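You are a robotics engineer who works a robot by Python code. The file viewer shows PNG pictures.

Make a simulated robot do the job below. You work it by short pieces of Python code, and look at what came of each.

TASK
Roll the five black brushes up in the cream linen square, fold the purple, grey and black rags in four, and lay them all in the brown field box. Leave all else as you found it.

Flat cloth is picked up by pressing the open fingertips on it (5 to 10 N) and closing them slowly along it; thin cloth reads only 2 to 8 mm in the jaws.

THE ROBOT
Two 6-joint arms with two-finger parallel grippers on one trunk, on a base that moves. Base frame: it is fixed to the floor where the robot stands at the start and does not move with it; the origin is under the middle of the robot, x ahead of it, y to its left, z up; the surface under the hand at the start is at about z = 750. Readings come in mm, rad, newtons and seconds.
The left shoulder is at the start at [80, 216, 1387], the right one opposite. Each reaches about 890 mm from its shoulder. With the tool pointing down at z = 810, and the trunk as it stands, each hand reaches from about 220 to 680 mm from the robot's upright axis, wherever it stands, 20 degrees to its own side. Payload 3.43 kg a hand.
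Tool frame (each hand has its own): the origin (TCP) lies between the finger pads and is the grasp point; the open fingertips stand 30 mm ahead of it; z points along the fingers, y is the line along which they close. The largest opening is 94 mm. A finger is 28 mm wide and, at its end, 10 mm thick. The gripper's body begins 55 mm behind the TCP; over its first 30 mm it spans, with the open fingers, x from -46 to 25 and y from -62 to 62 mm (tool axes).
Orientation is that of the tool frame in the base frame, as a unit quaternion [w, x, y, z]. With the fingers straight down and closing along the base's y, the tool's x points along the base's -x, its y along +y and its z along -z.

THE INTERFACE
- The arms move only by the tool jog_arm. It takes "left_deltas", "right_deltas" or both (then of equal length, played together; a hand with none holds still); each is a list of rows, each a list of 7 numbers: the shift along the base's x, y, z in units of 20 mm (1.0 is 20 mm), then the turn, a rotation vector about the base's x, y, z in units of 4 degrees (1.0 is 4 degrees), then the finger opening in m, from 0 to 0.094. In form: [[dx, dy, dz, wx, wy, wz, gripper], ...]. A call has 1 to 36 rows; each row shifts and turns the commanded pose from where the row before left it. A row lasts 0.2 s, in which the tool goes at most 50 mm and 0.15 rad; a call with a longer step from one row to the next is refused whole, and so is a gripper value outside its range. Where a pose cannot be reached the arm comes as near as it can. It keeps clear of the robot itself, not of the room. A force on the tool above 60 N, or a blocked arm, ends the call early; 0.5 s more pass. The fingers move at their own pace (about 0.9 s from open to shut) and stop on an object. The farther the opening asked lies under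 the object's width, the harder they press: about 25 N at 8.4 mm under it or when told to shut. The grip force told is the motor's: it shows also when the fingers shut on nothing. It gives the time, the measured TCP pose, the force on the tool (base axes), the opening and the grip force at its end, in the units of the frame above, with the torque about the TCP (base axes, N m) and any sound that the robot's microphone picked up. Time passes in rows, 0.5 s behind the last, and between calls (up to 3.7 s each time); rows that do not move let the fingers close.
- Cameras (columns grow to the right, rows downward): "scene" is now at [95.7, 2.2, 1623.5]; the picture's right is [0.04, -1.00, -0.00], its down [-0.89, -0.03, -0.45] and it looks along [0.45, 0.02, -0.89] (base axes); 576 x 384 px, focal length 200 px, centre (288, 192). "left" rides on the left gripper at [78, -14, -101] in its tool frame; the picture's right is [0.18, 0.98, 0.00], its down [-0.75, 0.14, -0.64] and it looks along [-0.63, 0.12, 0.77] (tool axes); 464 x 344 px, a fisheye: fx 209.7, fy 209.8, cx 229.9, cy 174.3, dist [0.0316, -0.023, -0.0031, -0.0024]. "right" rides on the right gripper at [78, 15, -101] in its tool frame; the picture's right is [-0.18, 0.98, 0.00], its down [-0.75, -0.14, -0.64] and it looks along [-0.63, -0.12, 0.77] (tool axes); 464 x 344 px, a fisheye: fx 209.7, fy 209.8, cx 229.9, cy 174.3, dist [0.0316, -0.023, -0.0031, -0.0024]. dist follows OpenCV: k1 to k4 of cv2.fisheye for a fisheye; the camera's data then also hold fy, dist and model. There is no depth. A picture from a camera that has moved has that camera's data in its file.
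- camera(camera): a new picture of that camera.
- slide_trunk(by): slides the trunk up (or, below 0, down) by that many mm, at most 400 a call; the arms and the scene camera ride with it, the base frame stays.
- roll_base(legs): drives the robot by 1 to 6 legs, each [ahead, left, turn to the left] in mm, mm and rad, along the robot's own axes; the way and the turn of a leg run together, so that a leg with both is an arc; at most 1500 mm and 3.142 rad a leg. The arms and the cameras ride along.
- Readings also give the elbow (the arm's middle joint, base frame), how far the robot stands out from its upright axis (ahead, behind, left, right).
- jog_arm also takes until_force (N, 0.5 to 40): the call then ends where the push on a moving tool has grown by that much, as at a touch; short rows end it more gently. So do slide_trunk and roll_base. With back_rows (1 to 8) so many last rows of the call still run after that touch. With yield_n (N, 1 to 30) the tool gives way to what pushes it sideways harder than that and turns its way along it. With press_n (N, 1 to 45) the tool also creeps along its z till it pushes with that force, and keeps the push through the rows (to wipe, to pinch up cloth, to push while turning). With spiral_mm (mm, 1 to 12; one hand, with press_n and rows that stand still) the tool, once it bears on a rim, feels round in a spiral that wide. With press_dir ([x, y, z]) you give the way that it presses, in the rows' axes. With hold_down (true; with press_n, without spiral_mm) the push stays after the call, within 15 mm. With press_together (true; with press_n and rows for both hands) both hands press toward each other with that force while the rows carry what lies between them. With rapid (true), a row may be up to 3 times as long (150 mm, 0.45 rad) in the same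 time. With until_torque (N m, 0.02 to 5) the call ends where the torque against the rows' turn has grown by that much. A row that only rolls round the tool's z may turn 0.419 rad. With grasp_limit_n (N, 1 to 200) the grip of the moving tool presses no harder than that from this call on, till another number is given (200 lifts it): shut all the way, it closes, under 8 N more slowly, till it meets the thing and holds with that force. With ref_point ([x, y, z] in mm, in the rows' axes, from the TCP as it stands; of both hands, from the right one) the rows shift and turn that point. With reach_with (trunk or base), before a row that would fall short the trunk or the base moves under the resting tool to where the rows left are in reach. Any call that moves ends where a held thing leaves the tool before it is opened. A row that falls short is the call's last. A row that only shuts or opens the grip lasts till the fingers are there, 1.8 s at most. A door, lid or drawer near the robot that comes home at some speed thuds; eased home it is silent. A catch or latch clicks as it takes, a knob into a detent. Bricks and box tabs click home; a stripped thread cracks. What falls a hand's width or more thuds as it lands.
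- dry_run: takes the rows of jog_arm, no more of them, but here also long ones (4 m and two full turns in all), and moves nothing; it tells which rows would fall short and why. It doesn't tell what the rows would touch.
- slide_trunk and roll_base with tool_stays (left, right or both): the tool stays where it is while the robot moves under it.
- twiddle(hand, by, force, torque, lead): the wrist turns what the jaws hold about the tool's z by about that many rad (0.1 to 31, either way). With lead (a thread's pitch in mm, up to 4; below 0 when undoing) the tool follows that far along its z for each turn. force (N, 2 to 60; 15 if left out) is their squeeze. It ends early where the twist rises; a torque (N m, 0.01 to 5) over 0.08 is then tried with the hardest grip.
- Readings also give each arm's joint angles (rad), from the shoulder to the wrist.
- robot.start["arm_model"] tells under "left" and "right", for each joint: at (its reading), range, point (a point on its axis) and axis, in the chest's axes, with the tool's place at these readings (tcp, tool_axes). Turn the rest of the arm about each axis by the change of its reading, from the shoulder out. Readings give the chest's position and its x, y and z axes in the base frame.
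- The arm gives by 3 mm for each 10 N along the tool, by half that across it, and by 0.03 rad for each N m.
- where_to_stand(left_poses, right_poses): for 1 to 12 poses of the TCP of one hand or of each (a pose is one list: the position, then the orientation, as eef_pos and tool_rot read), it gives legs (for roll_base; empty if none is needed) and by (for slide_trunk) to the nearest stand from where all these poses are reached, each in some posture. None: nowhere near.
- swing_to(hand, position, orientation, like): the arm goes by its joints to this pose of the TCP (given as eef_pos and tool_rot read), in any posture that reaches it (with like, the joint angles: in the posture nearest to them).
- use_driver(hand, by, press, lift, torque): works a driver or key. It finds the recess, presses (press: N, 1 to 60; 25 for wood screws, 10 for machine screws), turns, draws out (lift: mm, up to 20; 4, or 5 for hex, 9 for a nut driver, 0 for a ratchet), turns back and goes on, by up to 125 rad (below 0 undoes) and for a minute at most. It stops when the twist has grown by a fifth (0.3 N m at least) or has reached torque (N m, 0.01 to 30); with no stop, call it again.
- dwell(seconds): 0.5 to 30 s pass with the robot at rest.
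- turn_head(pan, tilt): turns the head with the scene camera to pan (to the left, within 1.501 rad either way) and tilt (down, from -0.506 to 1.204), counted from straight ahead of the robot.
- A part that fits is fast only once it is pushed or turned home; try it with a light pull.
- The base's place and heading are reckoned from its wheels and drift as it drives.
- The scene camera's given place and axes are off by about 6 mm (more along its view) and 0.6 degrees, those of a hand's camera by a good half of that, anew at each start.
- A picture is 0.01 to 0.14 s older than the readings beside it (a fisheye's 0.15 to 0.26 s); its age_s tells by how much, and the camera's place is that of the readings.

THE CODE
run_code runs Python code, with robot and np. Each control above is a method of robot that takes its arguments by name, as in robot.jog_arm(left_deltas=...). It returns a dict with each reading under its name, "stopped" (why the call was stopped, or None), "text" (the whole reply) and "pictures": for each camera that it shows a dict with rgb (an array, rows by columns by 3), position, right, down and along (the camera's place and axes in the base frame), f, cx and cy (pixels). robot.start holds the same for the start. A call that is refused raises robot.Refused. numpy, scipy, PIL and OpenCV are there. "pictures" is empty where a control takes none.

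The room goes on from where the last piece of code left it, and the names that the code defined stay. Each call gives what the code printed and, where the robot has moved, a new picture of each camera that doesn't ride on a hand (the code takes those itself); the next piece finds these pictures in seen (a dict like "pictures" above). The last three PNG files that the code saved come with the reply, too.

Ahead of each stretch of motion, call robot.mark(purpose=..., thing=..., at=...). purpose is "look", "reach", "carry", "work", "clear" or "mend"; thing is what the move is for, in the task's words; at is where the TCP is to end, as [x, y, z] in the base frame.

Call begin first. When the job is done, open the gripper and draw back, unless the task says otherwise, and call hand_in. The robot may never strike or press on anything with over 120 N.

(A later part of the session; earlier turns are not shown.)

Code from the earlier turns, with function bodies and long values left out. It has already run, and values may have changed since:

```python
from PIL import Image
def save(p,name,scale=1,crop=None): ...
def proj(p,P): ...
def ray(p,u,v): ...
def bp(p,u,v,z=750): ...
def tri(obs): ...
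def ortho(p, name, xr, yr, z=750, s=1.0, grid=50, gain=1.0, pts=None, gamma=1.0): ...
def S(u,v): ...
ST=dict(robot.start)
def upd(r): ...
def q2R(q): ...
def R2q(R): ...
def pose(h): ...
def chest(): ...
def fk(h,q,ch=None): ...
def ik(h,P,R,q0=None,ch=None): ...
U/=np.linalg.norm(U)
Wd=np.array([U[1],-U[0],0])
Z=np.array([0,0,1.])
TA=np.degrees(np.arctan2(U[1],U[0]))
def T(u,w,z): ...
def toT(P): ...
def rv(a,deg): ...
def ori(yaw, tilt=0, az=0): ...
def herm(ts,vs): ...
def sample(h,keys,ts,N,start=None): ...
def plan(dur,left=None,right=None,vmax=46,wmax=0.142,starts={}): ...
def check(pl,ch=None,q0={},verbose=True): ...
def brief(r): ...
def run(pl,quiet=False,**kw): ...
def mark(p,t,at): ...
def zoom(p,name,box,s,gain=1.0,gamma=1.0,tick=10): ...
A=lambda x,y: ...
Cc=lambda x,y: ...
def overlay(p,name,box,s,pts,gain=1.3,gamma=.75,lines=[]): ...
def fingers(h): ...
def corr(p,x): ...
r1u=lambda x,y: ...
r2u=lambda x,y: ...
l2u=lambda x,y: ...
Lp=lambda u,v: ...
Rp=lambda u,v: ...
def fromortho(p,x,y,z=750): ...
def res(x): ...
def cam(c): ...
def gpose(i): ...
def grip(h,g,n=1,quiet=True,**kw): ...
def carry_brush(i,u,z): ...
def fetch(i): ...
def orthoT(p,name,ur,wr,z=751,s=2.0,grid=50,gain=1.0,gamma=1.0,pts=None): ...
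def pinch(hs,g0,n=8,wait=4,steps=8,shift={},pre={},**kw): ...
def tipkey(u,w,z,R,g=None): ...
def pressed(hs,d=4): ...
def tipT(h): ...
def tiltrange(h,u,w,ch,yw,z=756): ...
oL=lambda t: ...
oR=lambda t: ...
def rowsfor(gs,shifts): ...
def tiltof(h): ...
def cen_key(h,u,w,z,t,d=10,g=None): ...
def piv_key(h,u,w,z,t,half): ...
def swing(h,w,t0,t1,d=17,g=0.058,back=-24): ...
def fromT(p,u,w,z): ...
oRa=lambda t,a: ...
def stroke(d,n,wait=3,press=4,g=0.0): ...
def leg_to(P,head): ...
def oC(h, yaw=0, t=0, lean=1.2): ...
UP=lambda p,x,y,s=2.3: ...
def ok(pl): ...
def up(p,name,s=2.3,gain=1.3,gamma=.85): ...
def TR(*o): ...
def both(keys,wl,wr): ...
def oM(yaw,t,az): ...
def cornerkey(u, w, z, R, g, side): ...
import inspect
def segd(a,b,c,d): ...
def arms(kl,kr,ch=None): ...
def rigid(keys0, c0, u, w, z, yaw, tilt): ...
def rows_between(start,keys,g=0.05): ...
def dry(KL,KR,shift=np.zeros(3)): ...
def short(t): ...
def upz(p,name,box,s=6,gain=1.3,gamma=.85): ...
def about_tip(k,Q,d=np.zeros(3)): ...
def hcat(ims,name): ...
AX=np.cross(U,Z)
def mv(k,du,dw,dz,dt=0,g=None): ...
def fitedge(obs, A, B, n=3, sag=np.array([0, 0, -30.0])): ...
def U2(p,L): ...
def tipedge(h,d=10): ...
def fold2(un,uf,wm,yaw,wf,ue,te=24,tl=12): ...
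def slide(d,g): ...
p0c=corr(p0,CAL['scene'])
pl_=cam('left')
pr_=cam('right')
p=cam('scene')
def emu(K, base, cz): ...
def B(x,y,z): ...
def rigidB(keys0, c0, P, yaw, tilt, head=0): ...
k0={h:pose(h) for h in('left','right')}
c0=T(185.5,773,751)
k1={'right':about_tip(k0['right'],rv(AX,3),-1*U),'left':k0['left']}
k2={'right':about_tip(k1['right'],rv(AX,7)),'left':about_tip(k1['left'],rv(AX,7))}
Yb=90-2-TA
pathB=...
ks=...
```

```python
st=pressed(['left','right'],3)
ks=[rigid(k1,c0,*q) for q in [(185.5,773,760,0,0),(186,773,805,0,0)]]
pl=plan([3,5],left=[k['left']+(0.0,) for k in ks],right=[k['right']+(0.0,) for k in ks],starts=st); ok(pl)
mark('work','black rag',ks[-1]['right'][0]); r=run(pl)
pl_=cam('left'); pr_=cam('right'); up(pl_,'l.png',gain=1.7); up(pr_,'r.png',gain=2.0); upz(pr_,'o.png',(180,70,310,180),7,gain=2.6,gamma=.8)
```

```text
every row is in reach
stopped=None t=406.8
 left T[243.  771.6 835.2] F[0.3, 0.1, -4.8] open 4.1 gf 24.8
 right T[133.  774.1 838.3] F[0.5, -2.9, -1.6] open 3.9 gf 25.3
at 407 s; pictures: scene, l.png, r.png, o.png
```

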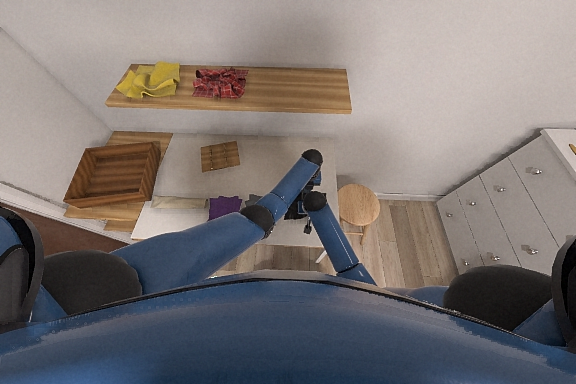

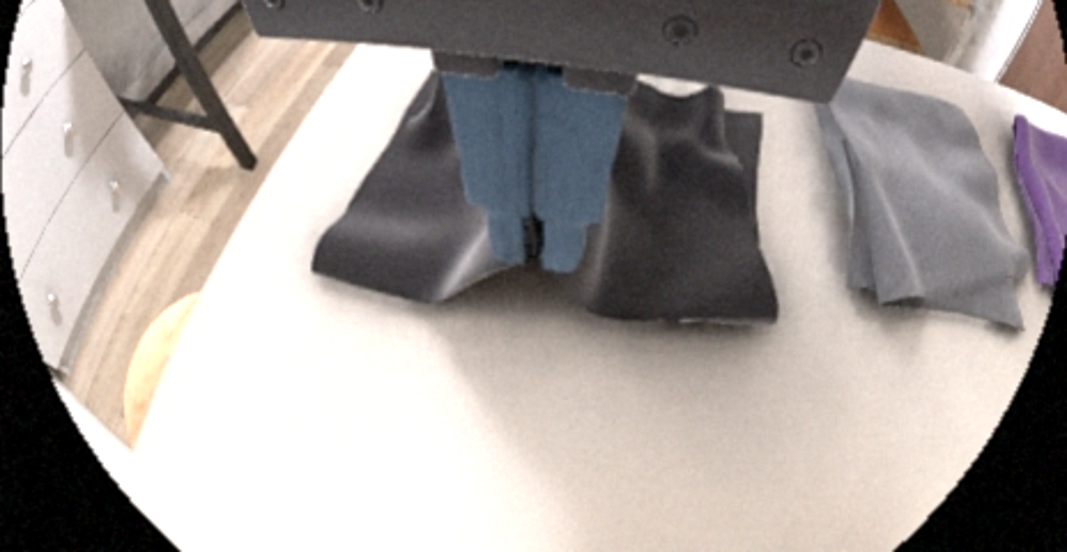

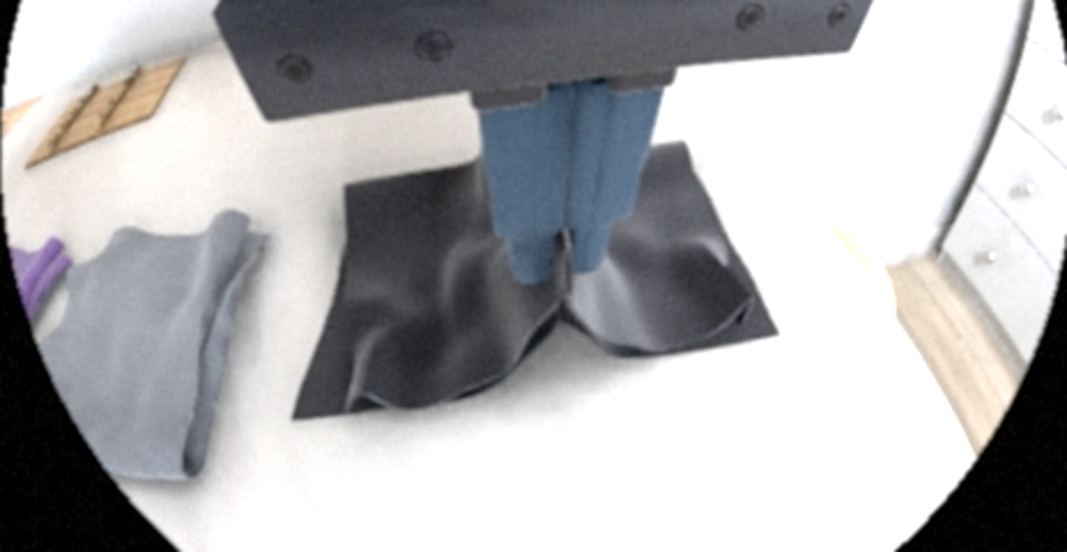

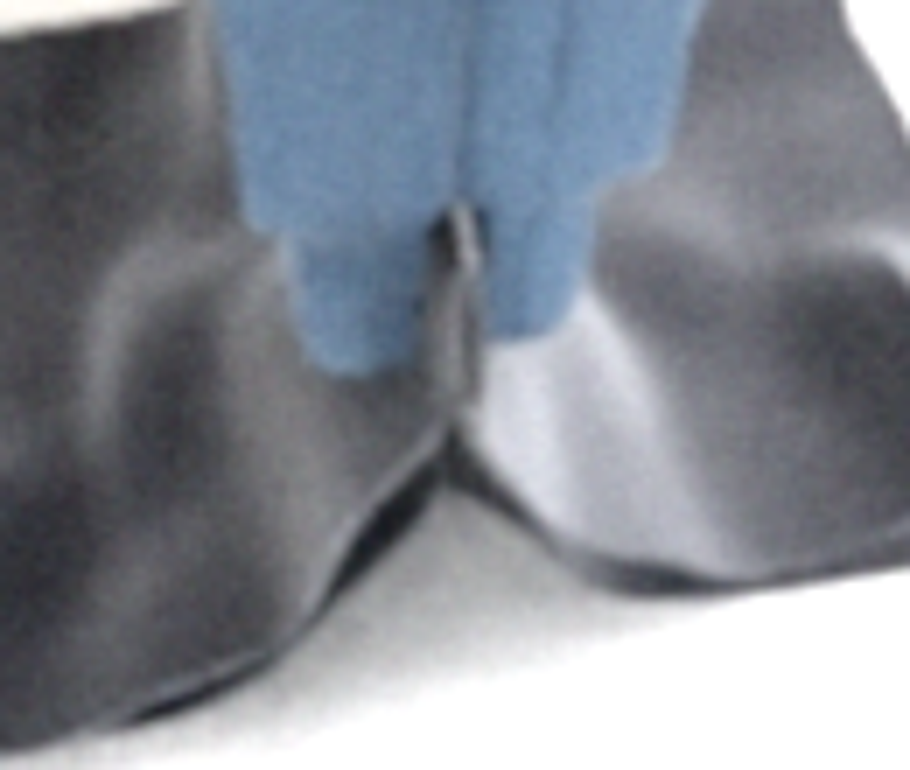

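```python
path=[(187,773,850,2,0),(198,768,895,14,2),(228,735,940,48,9),(258,670,975,80,17),(268,615,985,88,20)]
ks=[rigid(k1,c0,*q) for q in path[:3]]+[rigid(k2,c0,*q) for q in path[3:]]
pl=plan([4,4,7,7,5],left=[k['left']+(0.0,) for k in ks],right=[k['right']+(0.0,) for k in ks]); check(pl); ok(pl)
mark('work','black rag',ks[-1]['right'][0]); r=run(pl)
pl_=cam('left'); pr_=cam('right'); upz(pl_,'l.png',(170,50,330,230),5,gain=2); upz(pr_,'r.png',(150,30,330,230),5,gain=2.2); p=cam('scene'); zoom(p,'s.png',(200,110,380,240),5,gain=1.5)
print(tipT('left'),tipT('right'))
```

```text
left rows 27 ikerr 0.0 shelf 78 elbow z 1057 maxdq 0.07 q5min 1.46 qend [-0.24  0.26  0.    1.91 -0.21 -1.84 -1.41]
right rows 27 ikerr 0.0 shelf 132 elbow z 1034 maxdq 0.1 q5min 1.44 qend [-0.4   0.31  0.    1.79  0.25 -1.62 -1.18]
every row is in reach
stopped=None t=412.7
 left T[ 258.   560.1 1014.6] F[-1.8, -0.7, -2.5] open 3.9 gf 24.9
 right T[ 256.   669.7 1014.7] F[-2.0, -0.6, -1.0] open 3.9 gf 25.2
[268.13660943 556.16765317 986.65917124] [265.56074949 657.72439454 988.91265428]
at 413 s; pictures: scene, l.png, r.png, s.png
```

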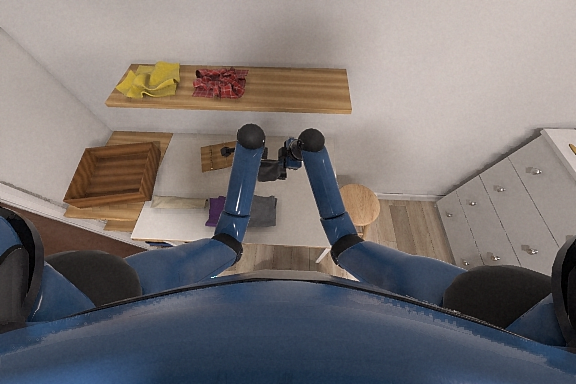

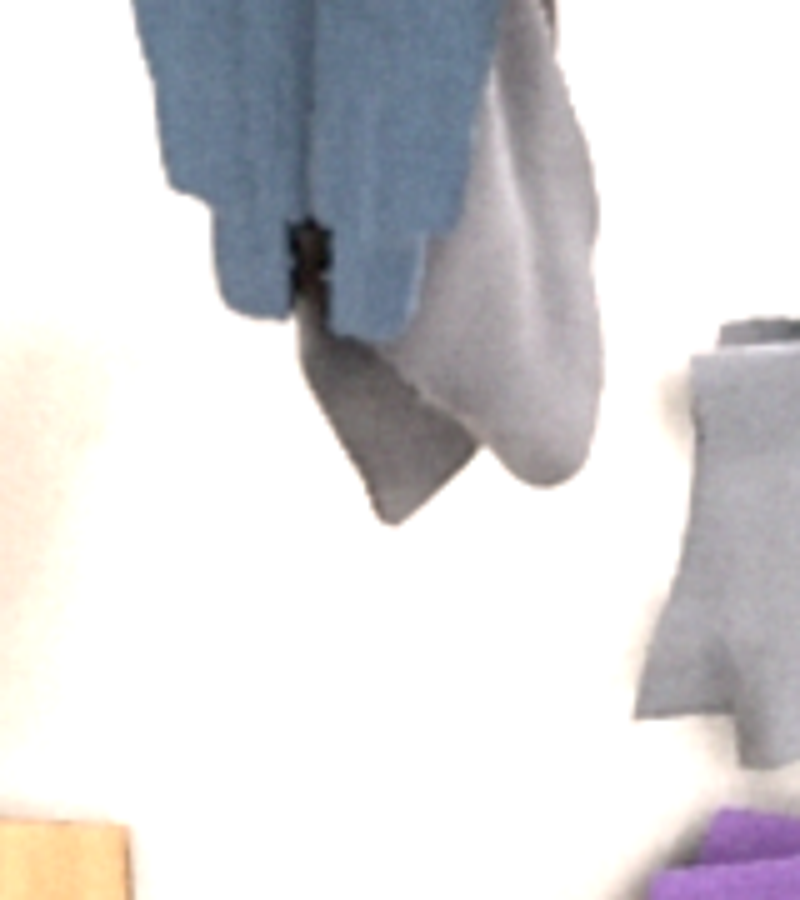

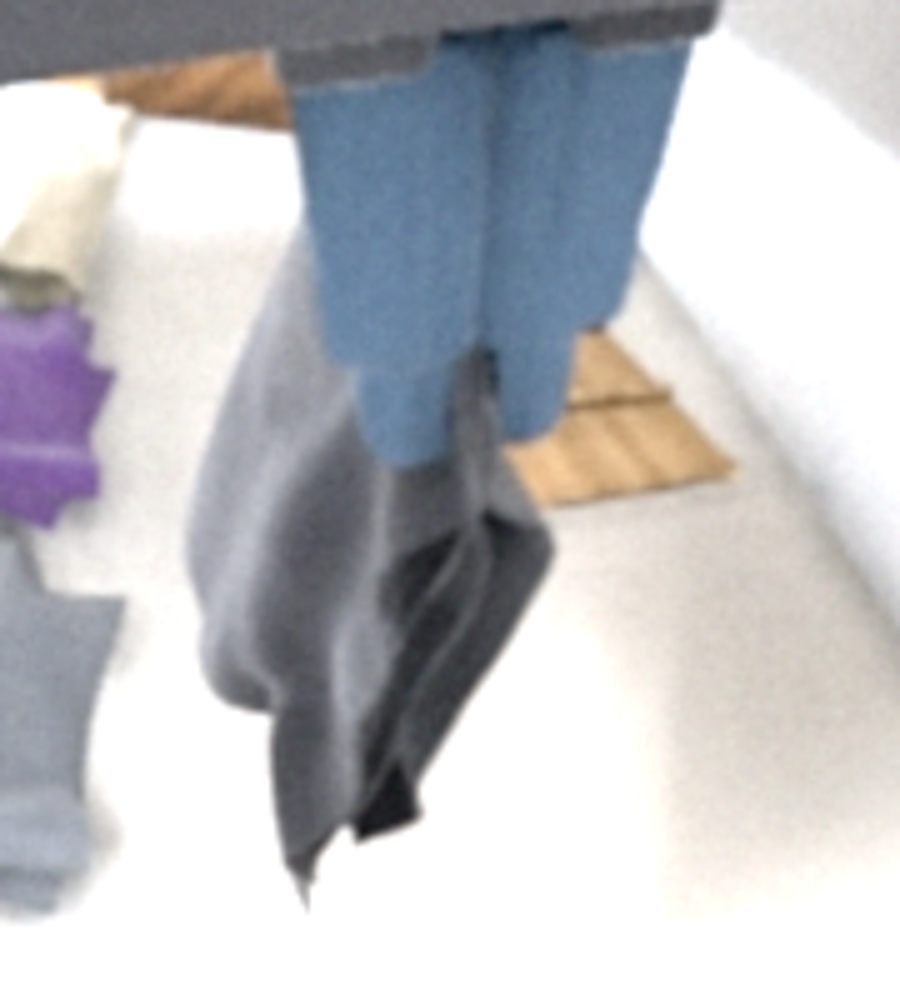

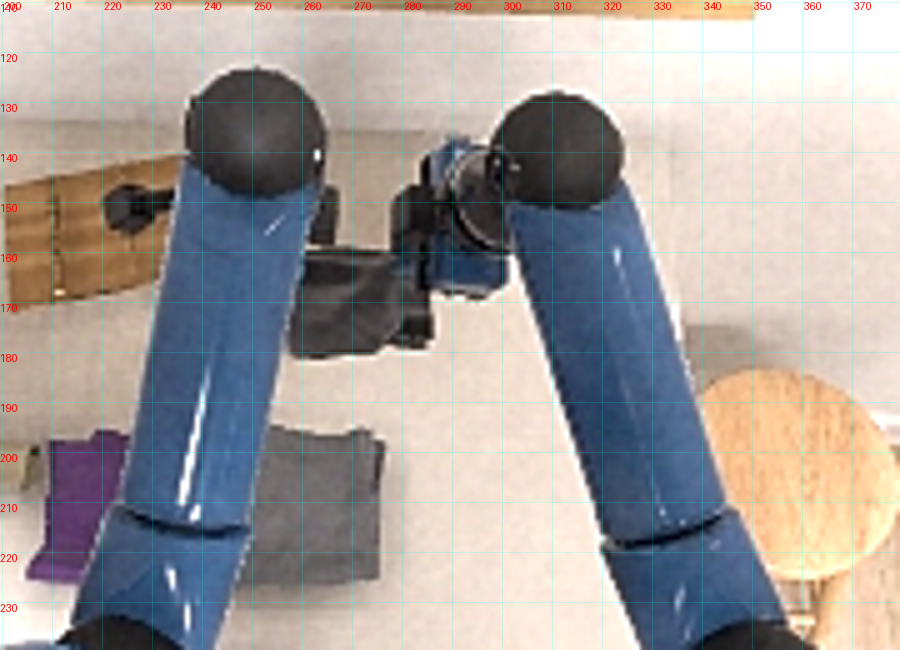

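```python
leg=leg_to((2,60),1.0); print(leg)
mark('carry','black rag',B(560,215,1014))
r=upd(robot.roll_base(legs=[leg])); brief(r); print(ST['robot x, y, heading'],chest()[0],ST['stands out'])
pl_=cam('left'); pr_=cam('right'); p=cam('scene')
up(pl_,'l.png',gain=1.3); up(pr_,'r.png',gain=1.5); zoom(p,'s.png',(120,90,400,290),4,gain=1.3)
```

```text
[76.40039071730327, 638.5955119067658, 0.16145329251994328]
stopped=None t=417.2
 left T[ 251.7 -171.8 1014.5] F[1.3, 2.1, -3.1] open 4.1 gf 25.1
 right T[ 266.5  -63.1 1014.8] F[-0.4, -1.2, -0.4] open 3.9 gf 24.9
[-0.3, 63.0, 0.01] [  -1.5   62.4 1397.7] [580.0, 360.0, 350.0, 370.0]
at 418 s; pictures: scene, l.png, r.png, s.png
```

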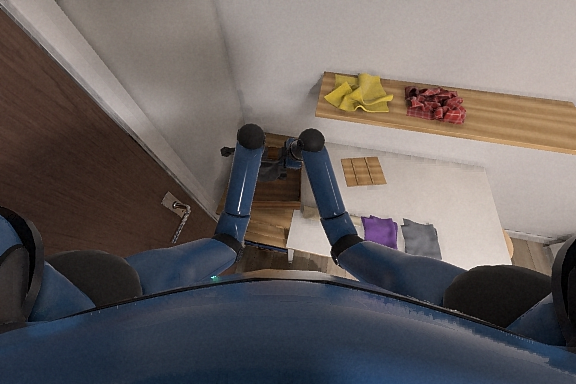

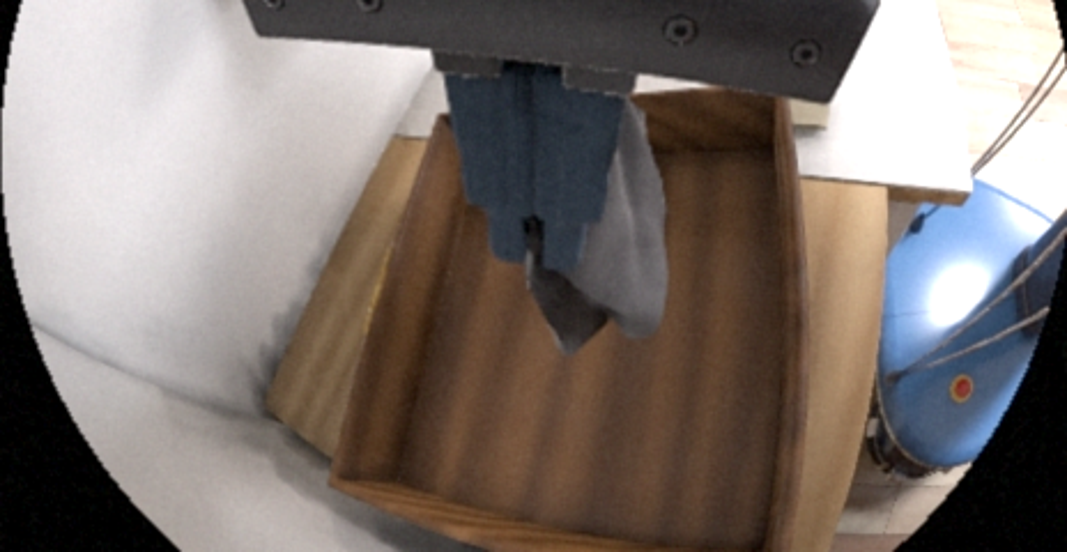

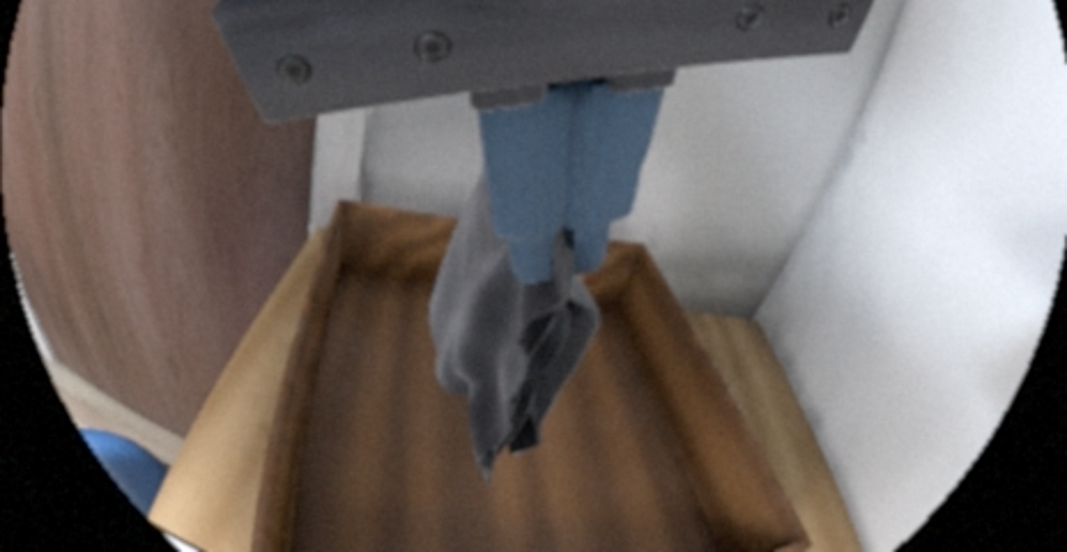

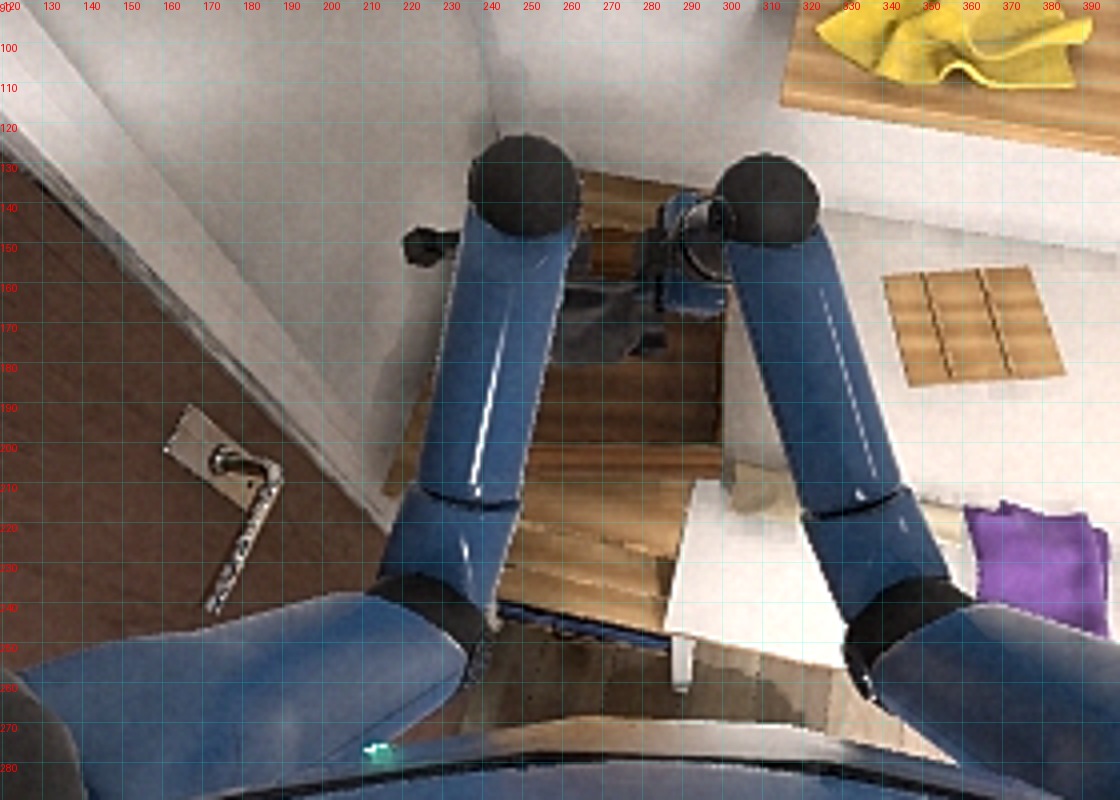

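```python
def full(p,name,s=3,gain=1.6,gamma=.75):
    a=np.clip(255*(p['rgb']/255.*gain)**gamma,0,255).astype(np.uint8)
    im=Image.fromarray(a).rotate(180).resize((int(464*s),int(344*s)),Image.BICUBIC); im.save(name)
FP=lambda p,x,y,s=3:(p,463.5-x/s,343.5-y/s)
full(pl_,'l.png'); full(pr_,'r.png',gain=2)
```

```text
at 418 s; pictures: l.png, r.png
```

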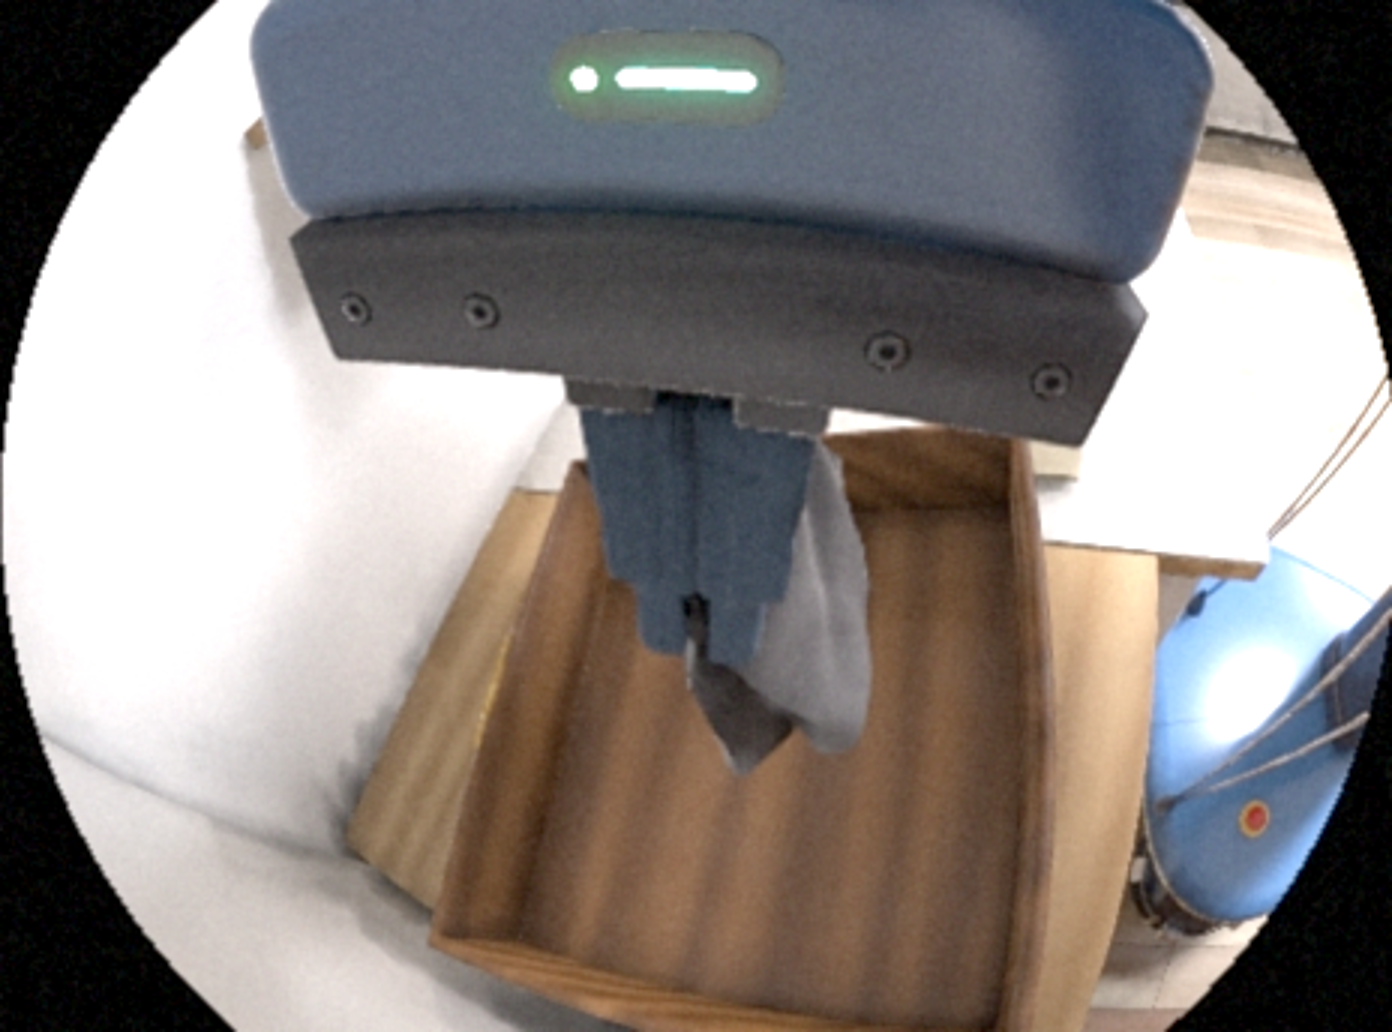

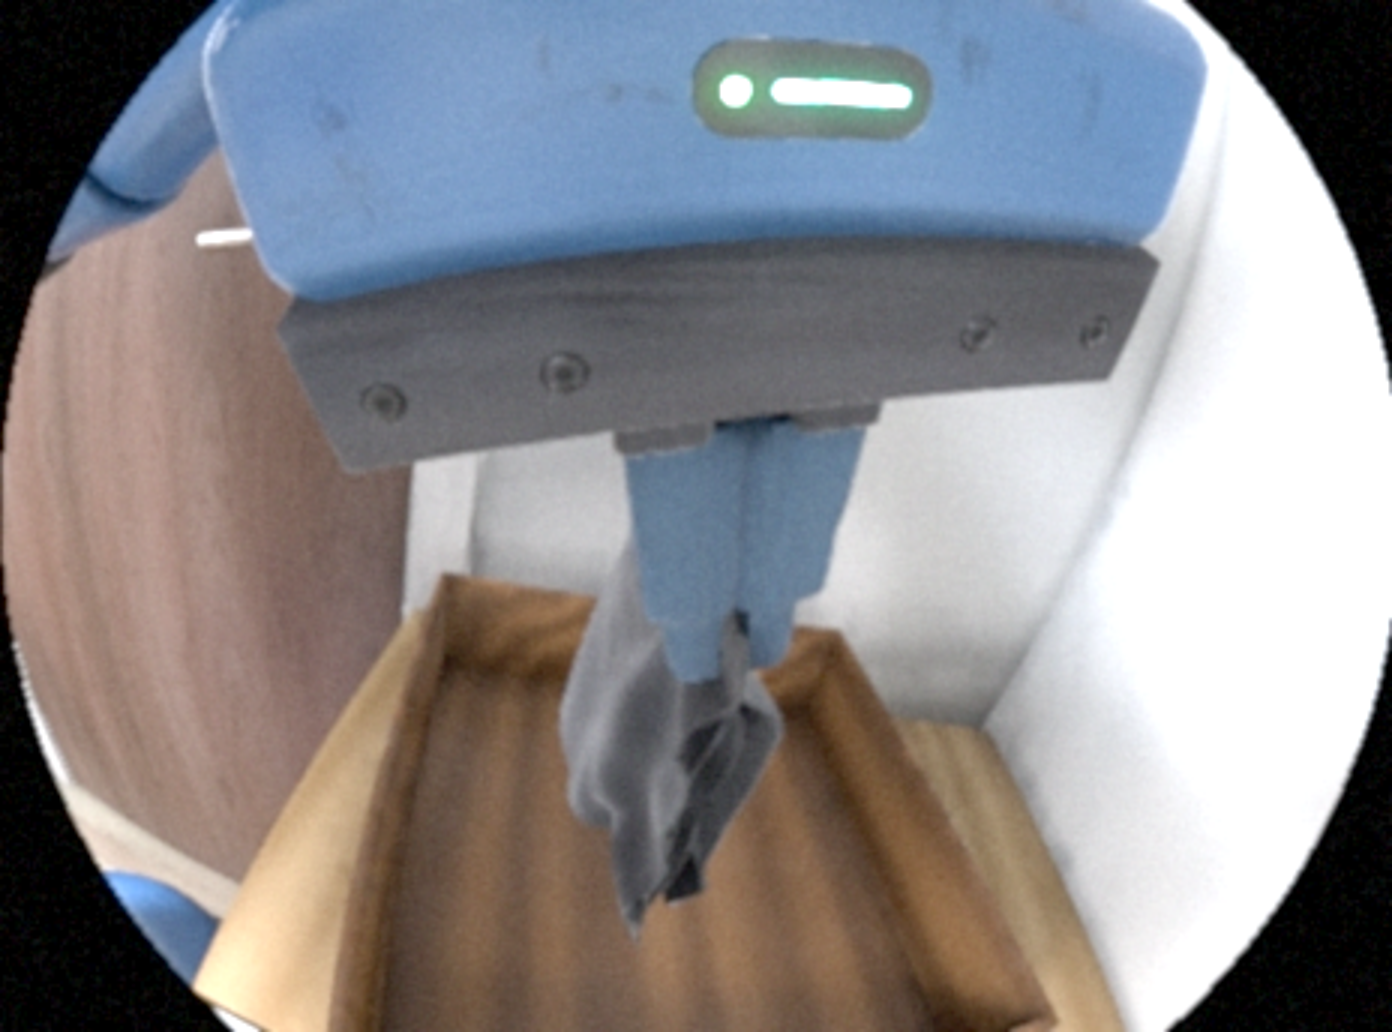

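```python
def TB(*o): X,e=tri(list(o)); return X.round(1),e
print('rim FL',TB(FP(pl_,429,943),FP(pr_,838,630)))
print('floor FL',TB(FP(pl_,520,938),FP(pr_,805,705)))
print('rim FR',TB(FP(pl_,572,463),FP(pr_,1056,1020)))
X,e=TB(FP(pl_,347,845),FP(pr_,983,726)); print('unit back-left',X,toT(X).round(),e)
for n,q,z in (('rim NL',FP(pr_,443,574),828),('floor NL',FP(pr_,443,667),758),('floor NR',FP(pl_,1008,508),758),('rim NR',FP(pl_,1030,441),828),('near rim out',FP(pl_,1055,700),828),('near rim in',FP(pl_,1040,700),828),('near floor',FP(pl_,1022,700),758),('right floor',FP(pl_,865,513),758),('right rim',FP(pl_,900,431),828),('unit NL',FP(pr_,412,615),750),('wall foot',FP(pl_,432,912),750),('far floor',FP(pl_,590,660),758)): print(n,bp(*q,z).round(),toT(bp(*q,z)).round())
# rag ends
print('far flap corner',TB(FP(pl_,742,772),(p,258,176)))
for z in (855,865,875): print(z,bp(*FP(pl_,742,772),z).round(),bp(*FP(pl_,835,752),z).round(),bp(*FP(pr_,636,938),z).round(),bp(*FP(pr_,690,895),z).round())
print(pose('left')[0]+30*pose('left')[1][:,2],pose('right')[0]+30*pose('right')[1][:,2])
a=ortho(pl_,None,(420,790),(0,420),z=758,s=1.6,gain=1.8); b=ortho(pr_,None,(420,790),(0,420),z=758,s=1.6,gain=2.2)
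print(type(a)); hcat([a,b],'o.png')
```

```text
rim FL (array([749.6, 363.1, 835.3]), [0.0, 0.0])
floor FL (array([743.8, 354.1, 763.8]), [2.2, 2.2])
rim FR (array([754.5,  41.1, 834.5]), [0.1, 0.1])
unit back-left [940.3 346.5 754.5] [ 622. -358.  754.] [0.9, 0.9]
rim NL [456. 368. 828.] [ 140. -311.  828.]
floor NL [463. 354. 758.] [ 149. -298.  758.]
floor NR [467.  43. 758.] [196.   9. 758.]
rim NR [456.  46. 828.] [185.   8. 828.]
near rim out [455. 192. 828.] [ 163. -137.  828.]
near rim in [462. 192. 828.] [ 170. -138.  828.]
near floor [464. 171. 758.] [ 175. -117.  758.]
right floor [563.  42. 758.] [292.  -4. 758.]
right rim [532.  32. 828.] [262.  11. 828.]
unit NL [426. 419. 750.] [ 102. -357.  750.]
wall foot [831. 366. 750.] [ 511. -361.  750.]
far floor [746. 157. 758.] [ 457. -143.  758.]
far flap corner (array([591.4, 235.7, 827.7]), [6.7, 6.7])
855 [588. 236. 855.] [549. 224. 855.] [565. 106. 855.] [588. 126. 855.]
865 [584. 238. 865.] [547. 226. 865.] [562. 101. 865.] [584. 120. 865.]
875 [581. 239. 875.] [545. 228. 875.] [560.  96. 875.] [581. 114. 875.]
[557.50830571 218.77159595 986.56400274] [556.11571943 117.04933279 989.03688799]
<class 'PIL.Image.Image'>
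at 418 s; pictures: o.png
```

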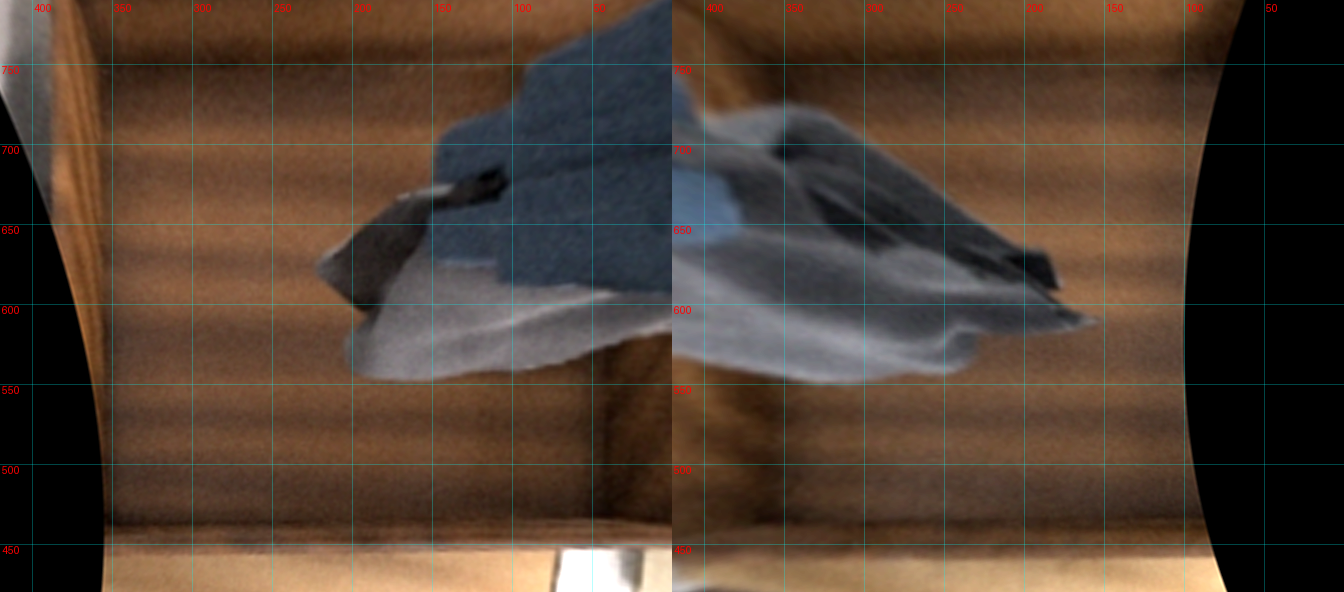

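```python
P,R=pose('left'); print([proj(p,P+R@np.array([x,-14,-101])).round(1) for x in (78,95,105)])
BX=dict(x0=464,x1=745,y0=43,y1=354,floor=761,rim=834)
def hull(g):
    pts=[]
    for z_ in np.linspace(-55,-110,4):
        for x in np.linspace(-46,25,5):
            for y in np.linspace(-64,64,11): pts.append((x,y,z_))
    for s in(-1,1):
        for z_,t in ((30,10),(15,12),(5,18),(-20,22),(-40,25),(-55,27)):
            for x in(-15,0,15):
                for e in (0,t): pts.append((x,s*(g*500+e),z_))
    return np.array(pts,float)
def boxclear(P,R,g):
    X=P+hull(g)@R.T; best=1e9
    for lo,hi in (((BX['x0']-9,BX['y0']-9),(BX['x0'],BX['y1']+9)),((BX['x1'],BX['y0']-9),(BX['x1']+9,BX['y1']+9)),((BX['x0']-9,BX['y0']-9),(BX['x1']+9,BX['y0'])),((BX['x0']-9,BX['y1']),(BX['x1']+9,BX['y1']+9))):
        lo=np.r_[lo,700]; hi=np.r_[hi,BX['rim']]; d=np.maximum(np.maximum(lo-X,X-hi),0); best=min(best,np.linalg.norm(d,axis=1).min())
    return best,X[:,2].min()-BX['floor']
def clearance(pl):
    for h,(rows,Ps,Rs) in pl.items():
        c=np.array([boxclear(P,R,r_[6]) for P,R,r_ in zip(Ps[-len(rows):],Rs[-len(rows):],rows)])
        wall=min(toT(P+R@np.array([100,y,-101]))[1] for P,R in zip(Ps,Rs) for y in(-35,35))+360
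        print(h,'box %.0f (row %d) floor %.0f wall %.0f'%(c[:,0].min(),c[:,0].argmin(),c[:,1].min(),wall))
pathB=[((630,205,975),24),((698,220,925),27),((704,226,891),27),((668,234,879),24),((630,240,856),20),((596,245,818),16),((573,249,788),13),((553,252,777),12)]
ks=[rigidB(k2,c0,B(*P),Yb-2,t,-2) for P,t in pathB]
pl=plan([4,5,3,4,4,4,3.5,3.5],left=[k['left']+(0.0,) for k in ks],right=[k['right']+(0.0,) for k in ks]); check(pl); clearance(pl); ok(pl)
```

```text
[array([230.2, 152.2]), array([224.8, 151.8]), array([221.7, 151.5])]
left rows 31 ikerr 0.0 shelf 1000000000 elbow z 1052 maxdq 0.08 q5min 1.22 qend [-0.01  0.22  0.    1.33 -0.12 -1.32 -1.59]
right rows 31 ikerr 0.0 shelf 60 elbow z 1063 maxdq 0.1 q5min 0.94 qend [-0.56  0.46  0.    0.92  0.26 -0.99 -1.11]
left box 13 (row 30) floor 13 wall 9
right box 7 (row 30) floor 13 wall 334
every row is in reach
at 418 s; pictures: scene
```

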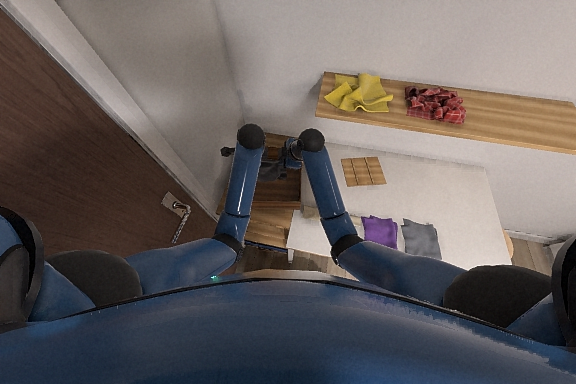

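```python
def az(*q):
    d=ray(*q); o=q[0]['position']; n=np.array([-d[1],d[0]])/np.hypot(d[0],d[1]); return n,n@o[:2]
obs=[FP(pl_,50,738),FP(pl_,200,806),FP(pr_,1010,682),FP(pr_,1100,512),FP(pr_,1185,310),(p,243,120),(p,238.5,95),(p0c,228,112),(p0c,213,72)]
A=np.array([az(*q)[0] for q in obs]); b=np.array([az(*q)[1] for q in obs]); X=np.linalg.lstsq(A,b,rcond=None)[0]; print(X.round(),toT(np.r_[X,0]).round(),(A@X-b).round(1))
```

```text
[958. 363.] [ 637. -377.    0.] [ 3.   6.4  1.6  0.1  4.3 -9.7  0.4  0.3 -6. ]
at 418 s; pictures: none, as the robot has not moved
```

```python
pathB=[((630,198,975),24),((698,209,925),27),((705,214,891),27),((670,222,879),24),((633,228,856),20),((599,233,818),16),((576,237,788),13),((557,240,777),12)]
ks=[rigidB(k2,c0,B(*P),Yb-2,t,-2) for P,t in pathB]
pl=plan([4,5,3,4,4,4,3.5,3.5],left=[k['left']+(0.0,) for k in ks],right=[k['right']+(0.0,) for k in ks]); clearance(pl); ok(pl)
mark('carry','black rag',ks[-1]['left'][0]); r=run(pl)
pl_=cam('left'); pr_=cam('right'); p=cam('scene')
up(pl_,'l.png',gain=2); up(pr_,'r.png',gain=2.4)
a=ortho(pl_,None,(450,760),(30,370),z=765,s=1.6,gain=2.2); b=ortho(pr_,None,(450,760),(30,370),z=765,s=1.6,gain=2.6); c=ortho(p,None,(450,760),(30,370),z=765,s=1.6,gain=2.2); hcat([a,c,b],'o.png')
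```

```text
left box 16 (row 30) floor 13 wall 21
right box 11 (row 30) floor 13 wall 345
every row is in reach
stopped=None t=424.2
 left T[ 246.1 -253.6  807.1] F[1.3, 0.3, -2.1] open 3.9 gf 25.1
 right T[ 255.4 -144.7  808.5] F[0.5, 0.0, 1.3] open 3.9 gf 25.1
at 424 s; pictures: scene, l.png, r.png, o.png
```

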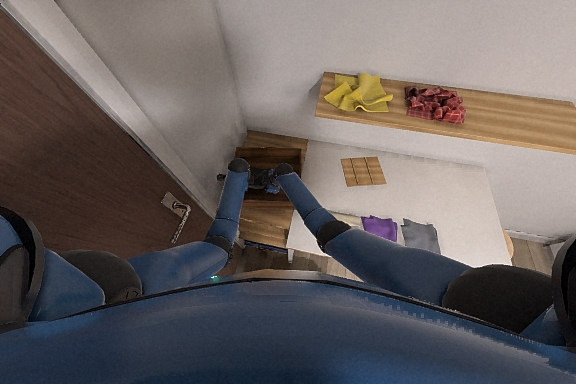

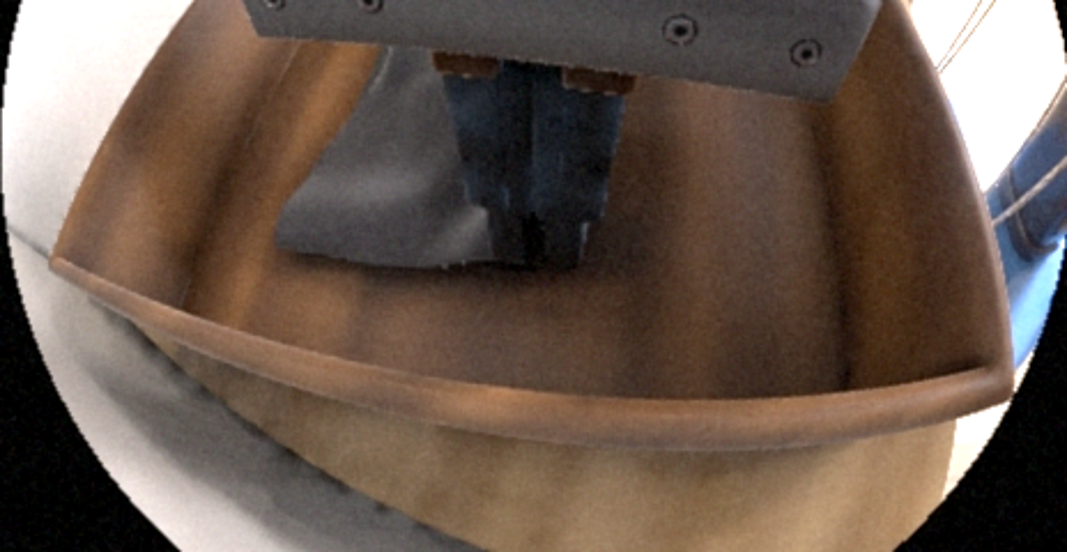

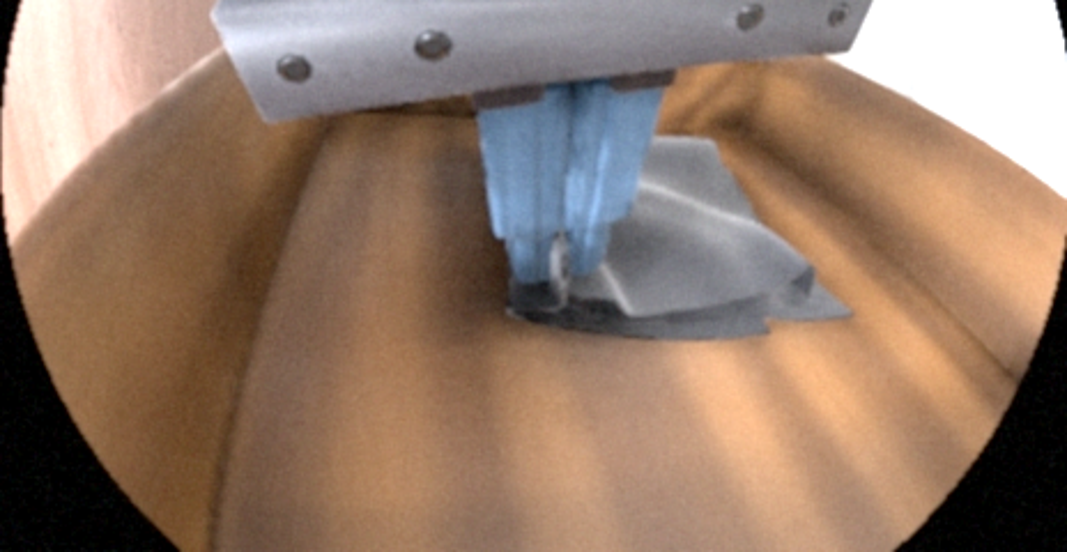

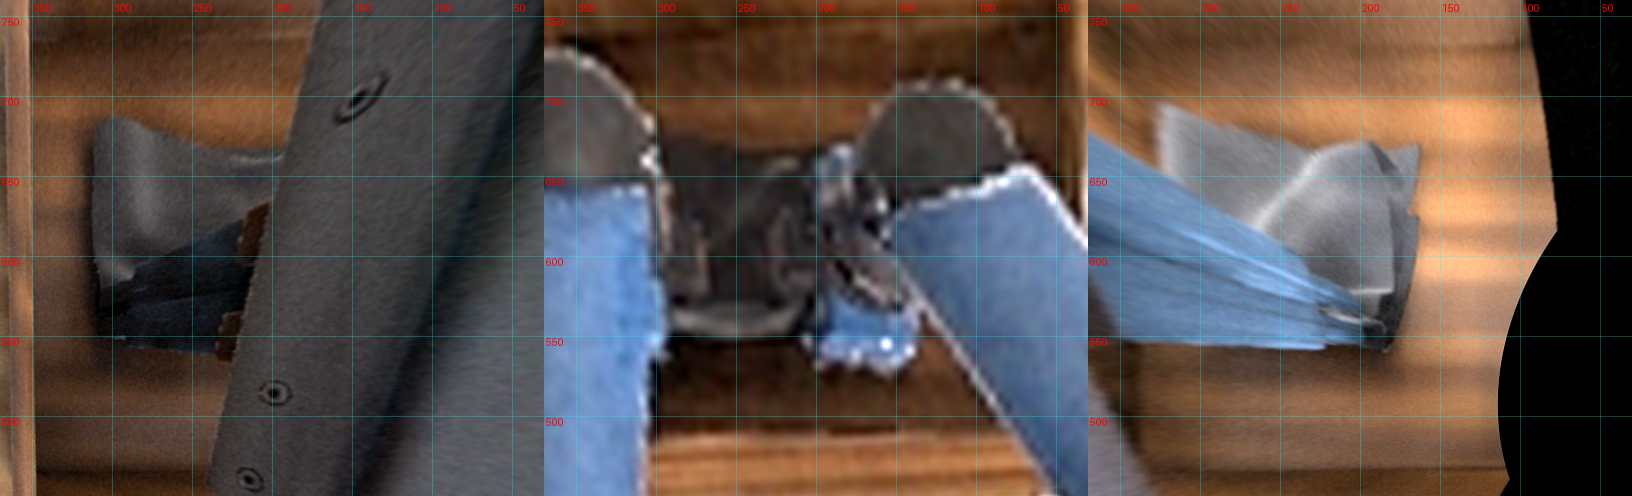

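```python
AY=np.cross(np.array([1.,0,0]),Z)
def mvB(k,dx,dy,dz,dt=0,g=None):
    P,R=k[0],k[1]; tip=P+30*R[:,2]; R2=rv(AY,dt)@R; return (tip+B(dx,dy,dz)-30*R2[:,2],R2,g)
kl=pose('left'); kr=pose('right')
seq=[(-11,9,1,-4,0.0),(-13,10,5,-4,0.018),(-17,10,14,-3,0.03),(-36,8,28,-2,0.03),(-48,-8,70,0,0.04),(-60,-45,115,0,0.05)]
KL=[mvB(kl,*q) for q in seq]; KR=[mvB(kr,*q) for q in seq]; KR[-1]=mvB(kr,-60,-70,115,0,0.05)
pl=plan([3,3,3,3,3,4],left=KL,right=KR); clearance(pl); ok(pl)
mark('clear','black rag',KL[-1][0]); r=run(pl)
pl_=cam('left'); pr_=cam('right'); p=cam('scene')
up(pl_,'l.png',gain=1.8); up(pr_,'r.png',gain=2.2)
a=ortho(pl_,None,(450,760),(30,370),z=766,s=1.6,gain=2.0); b=ortho(pr_,None,(450,760),(30,370),z=766,s=1.6,gain=2.4); c=ortho(p,None,(450,760),(30,370),z=766,s=1.6,gain=2.2); hcat([a,c,b],'o.png')
```

```text
left box 13 (row 12) floor 13 wall 10
right box 7 (row 12) floor 13 wall 335
every row is in reach
stopped=None t=428.4
 left T[ 192.9 -200.5  922.5] F[0.3, 2.3, -3.1] open 49.9 gf 0.1
 right T[205.7 -66.3 924.1] F[-0.3, -0.9, -2.3] open 49.9 gf 0.1
at 428 s; pictures: scene, l.png, r.png, o.png
```

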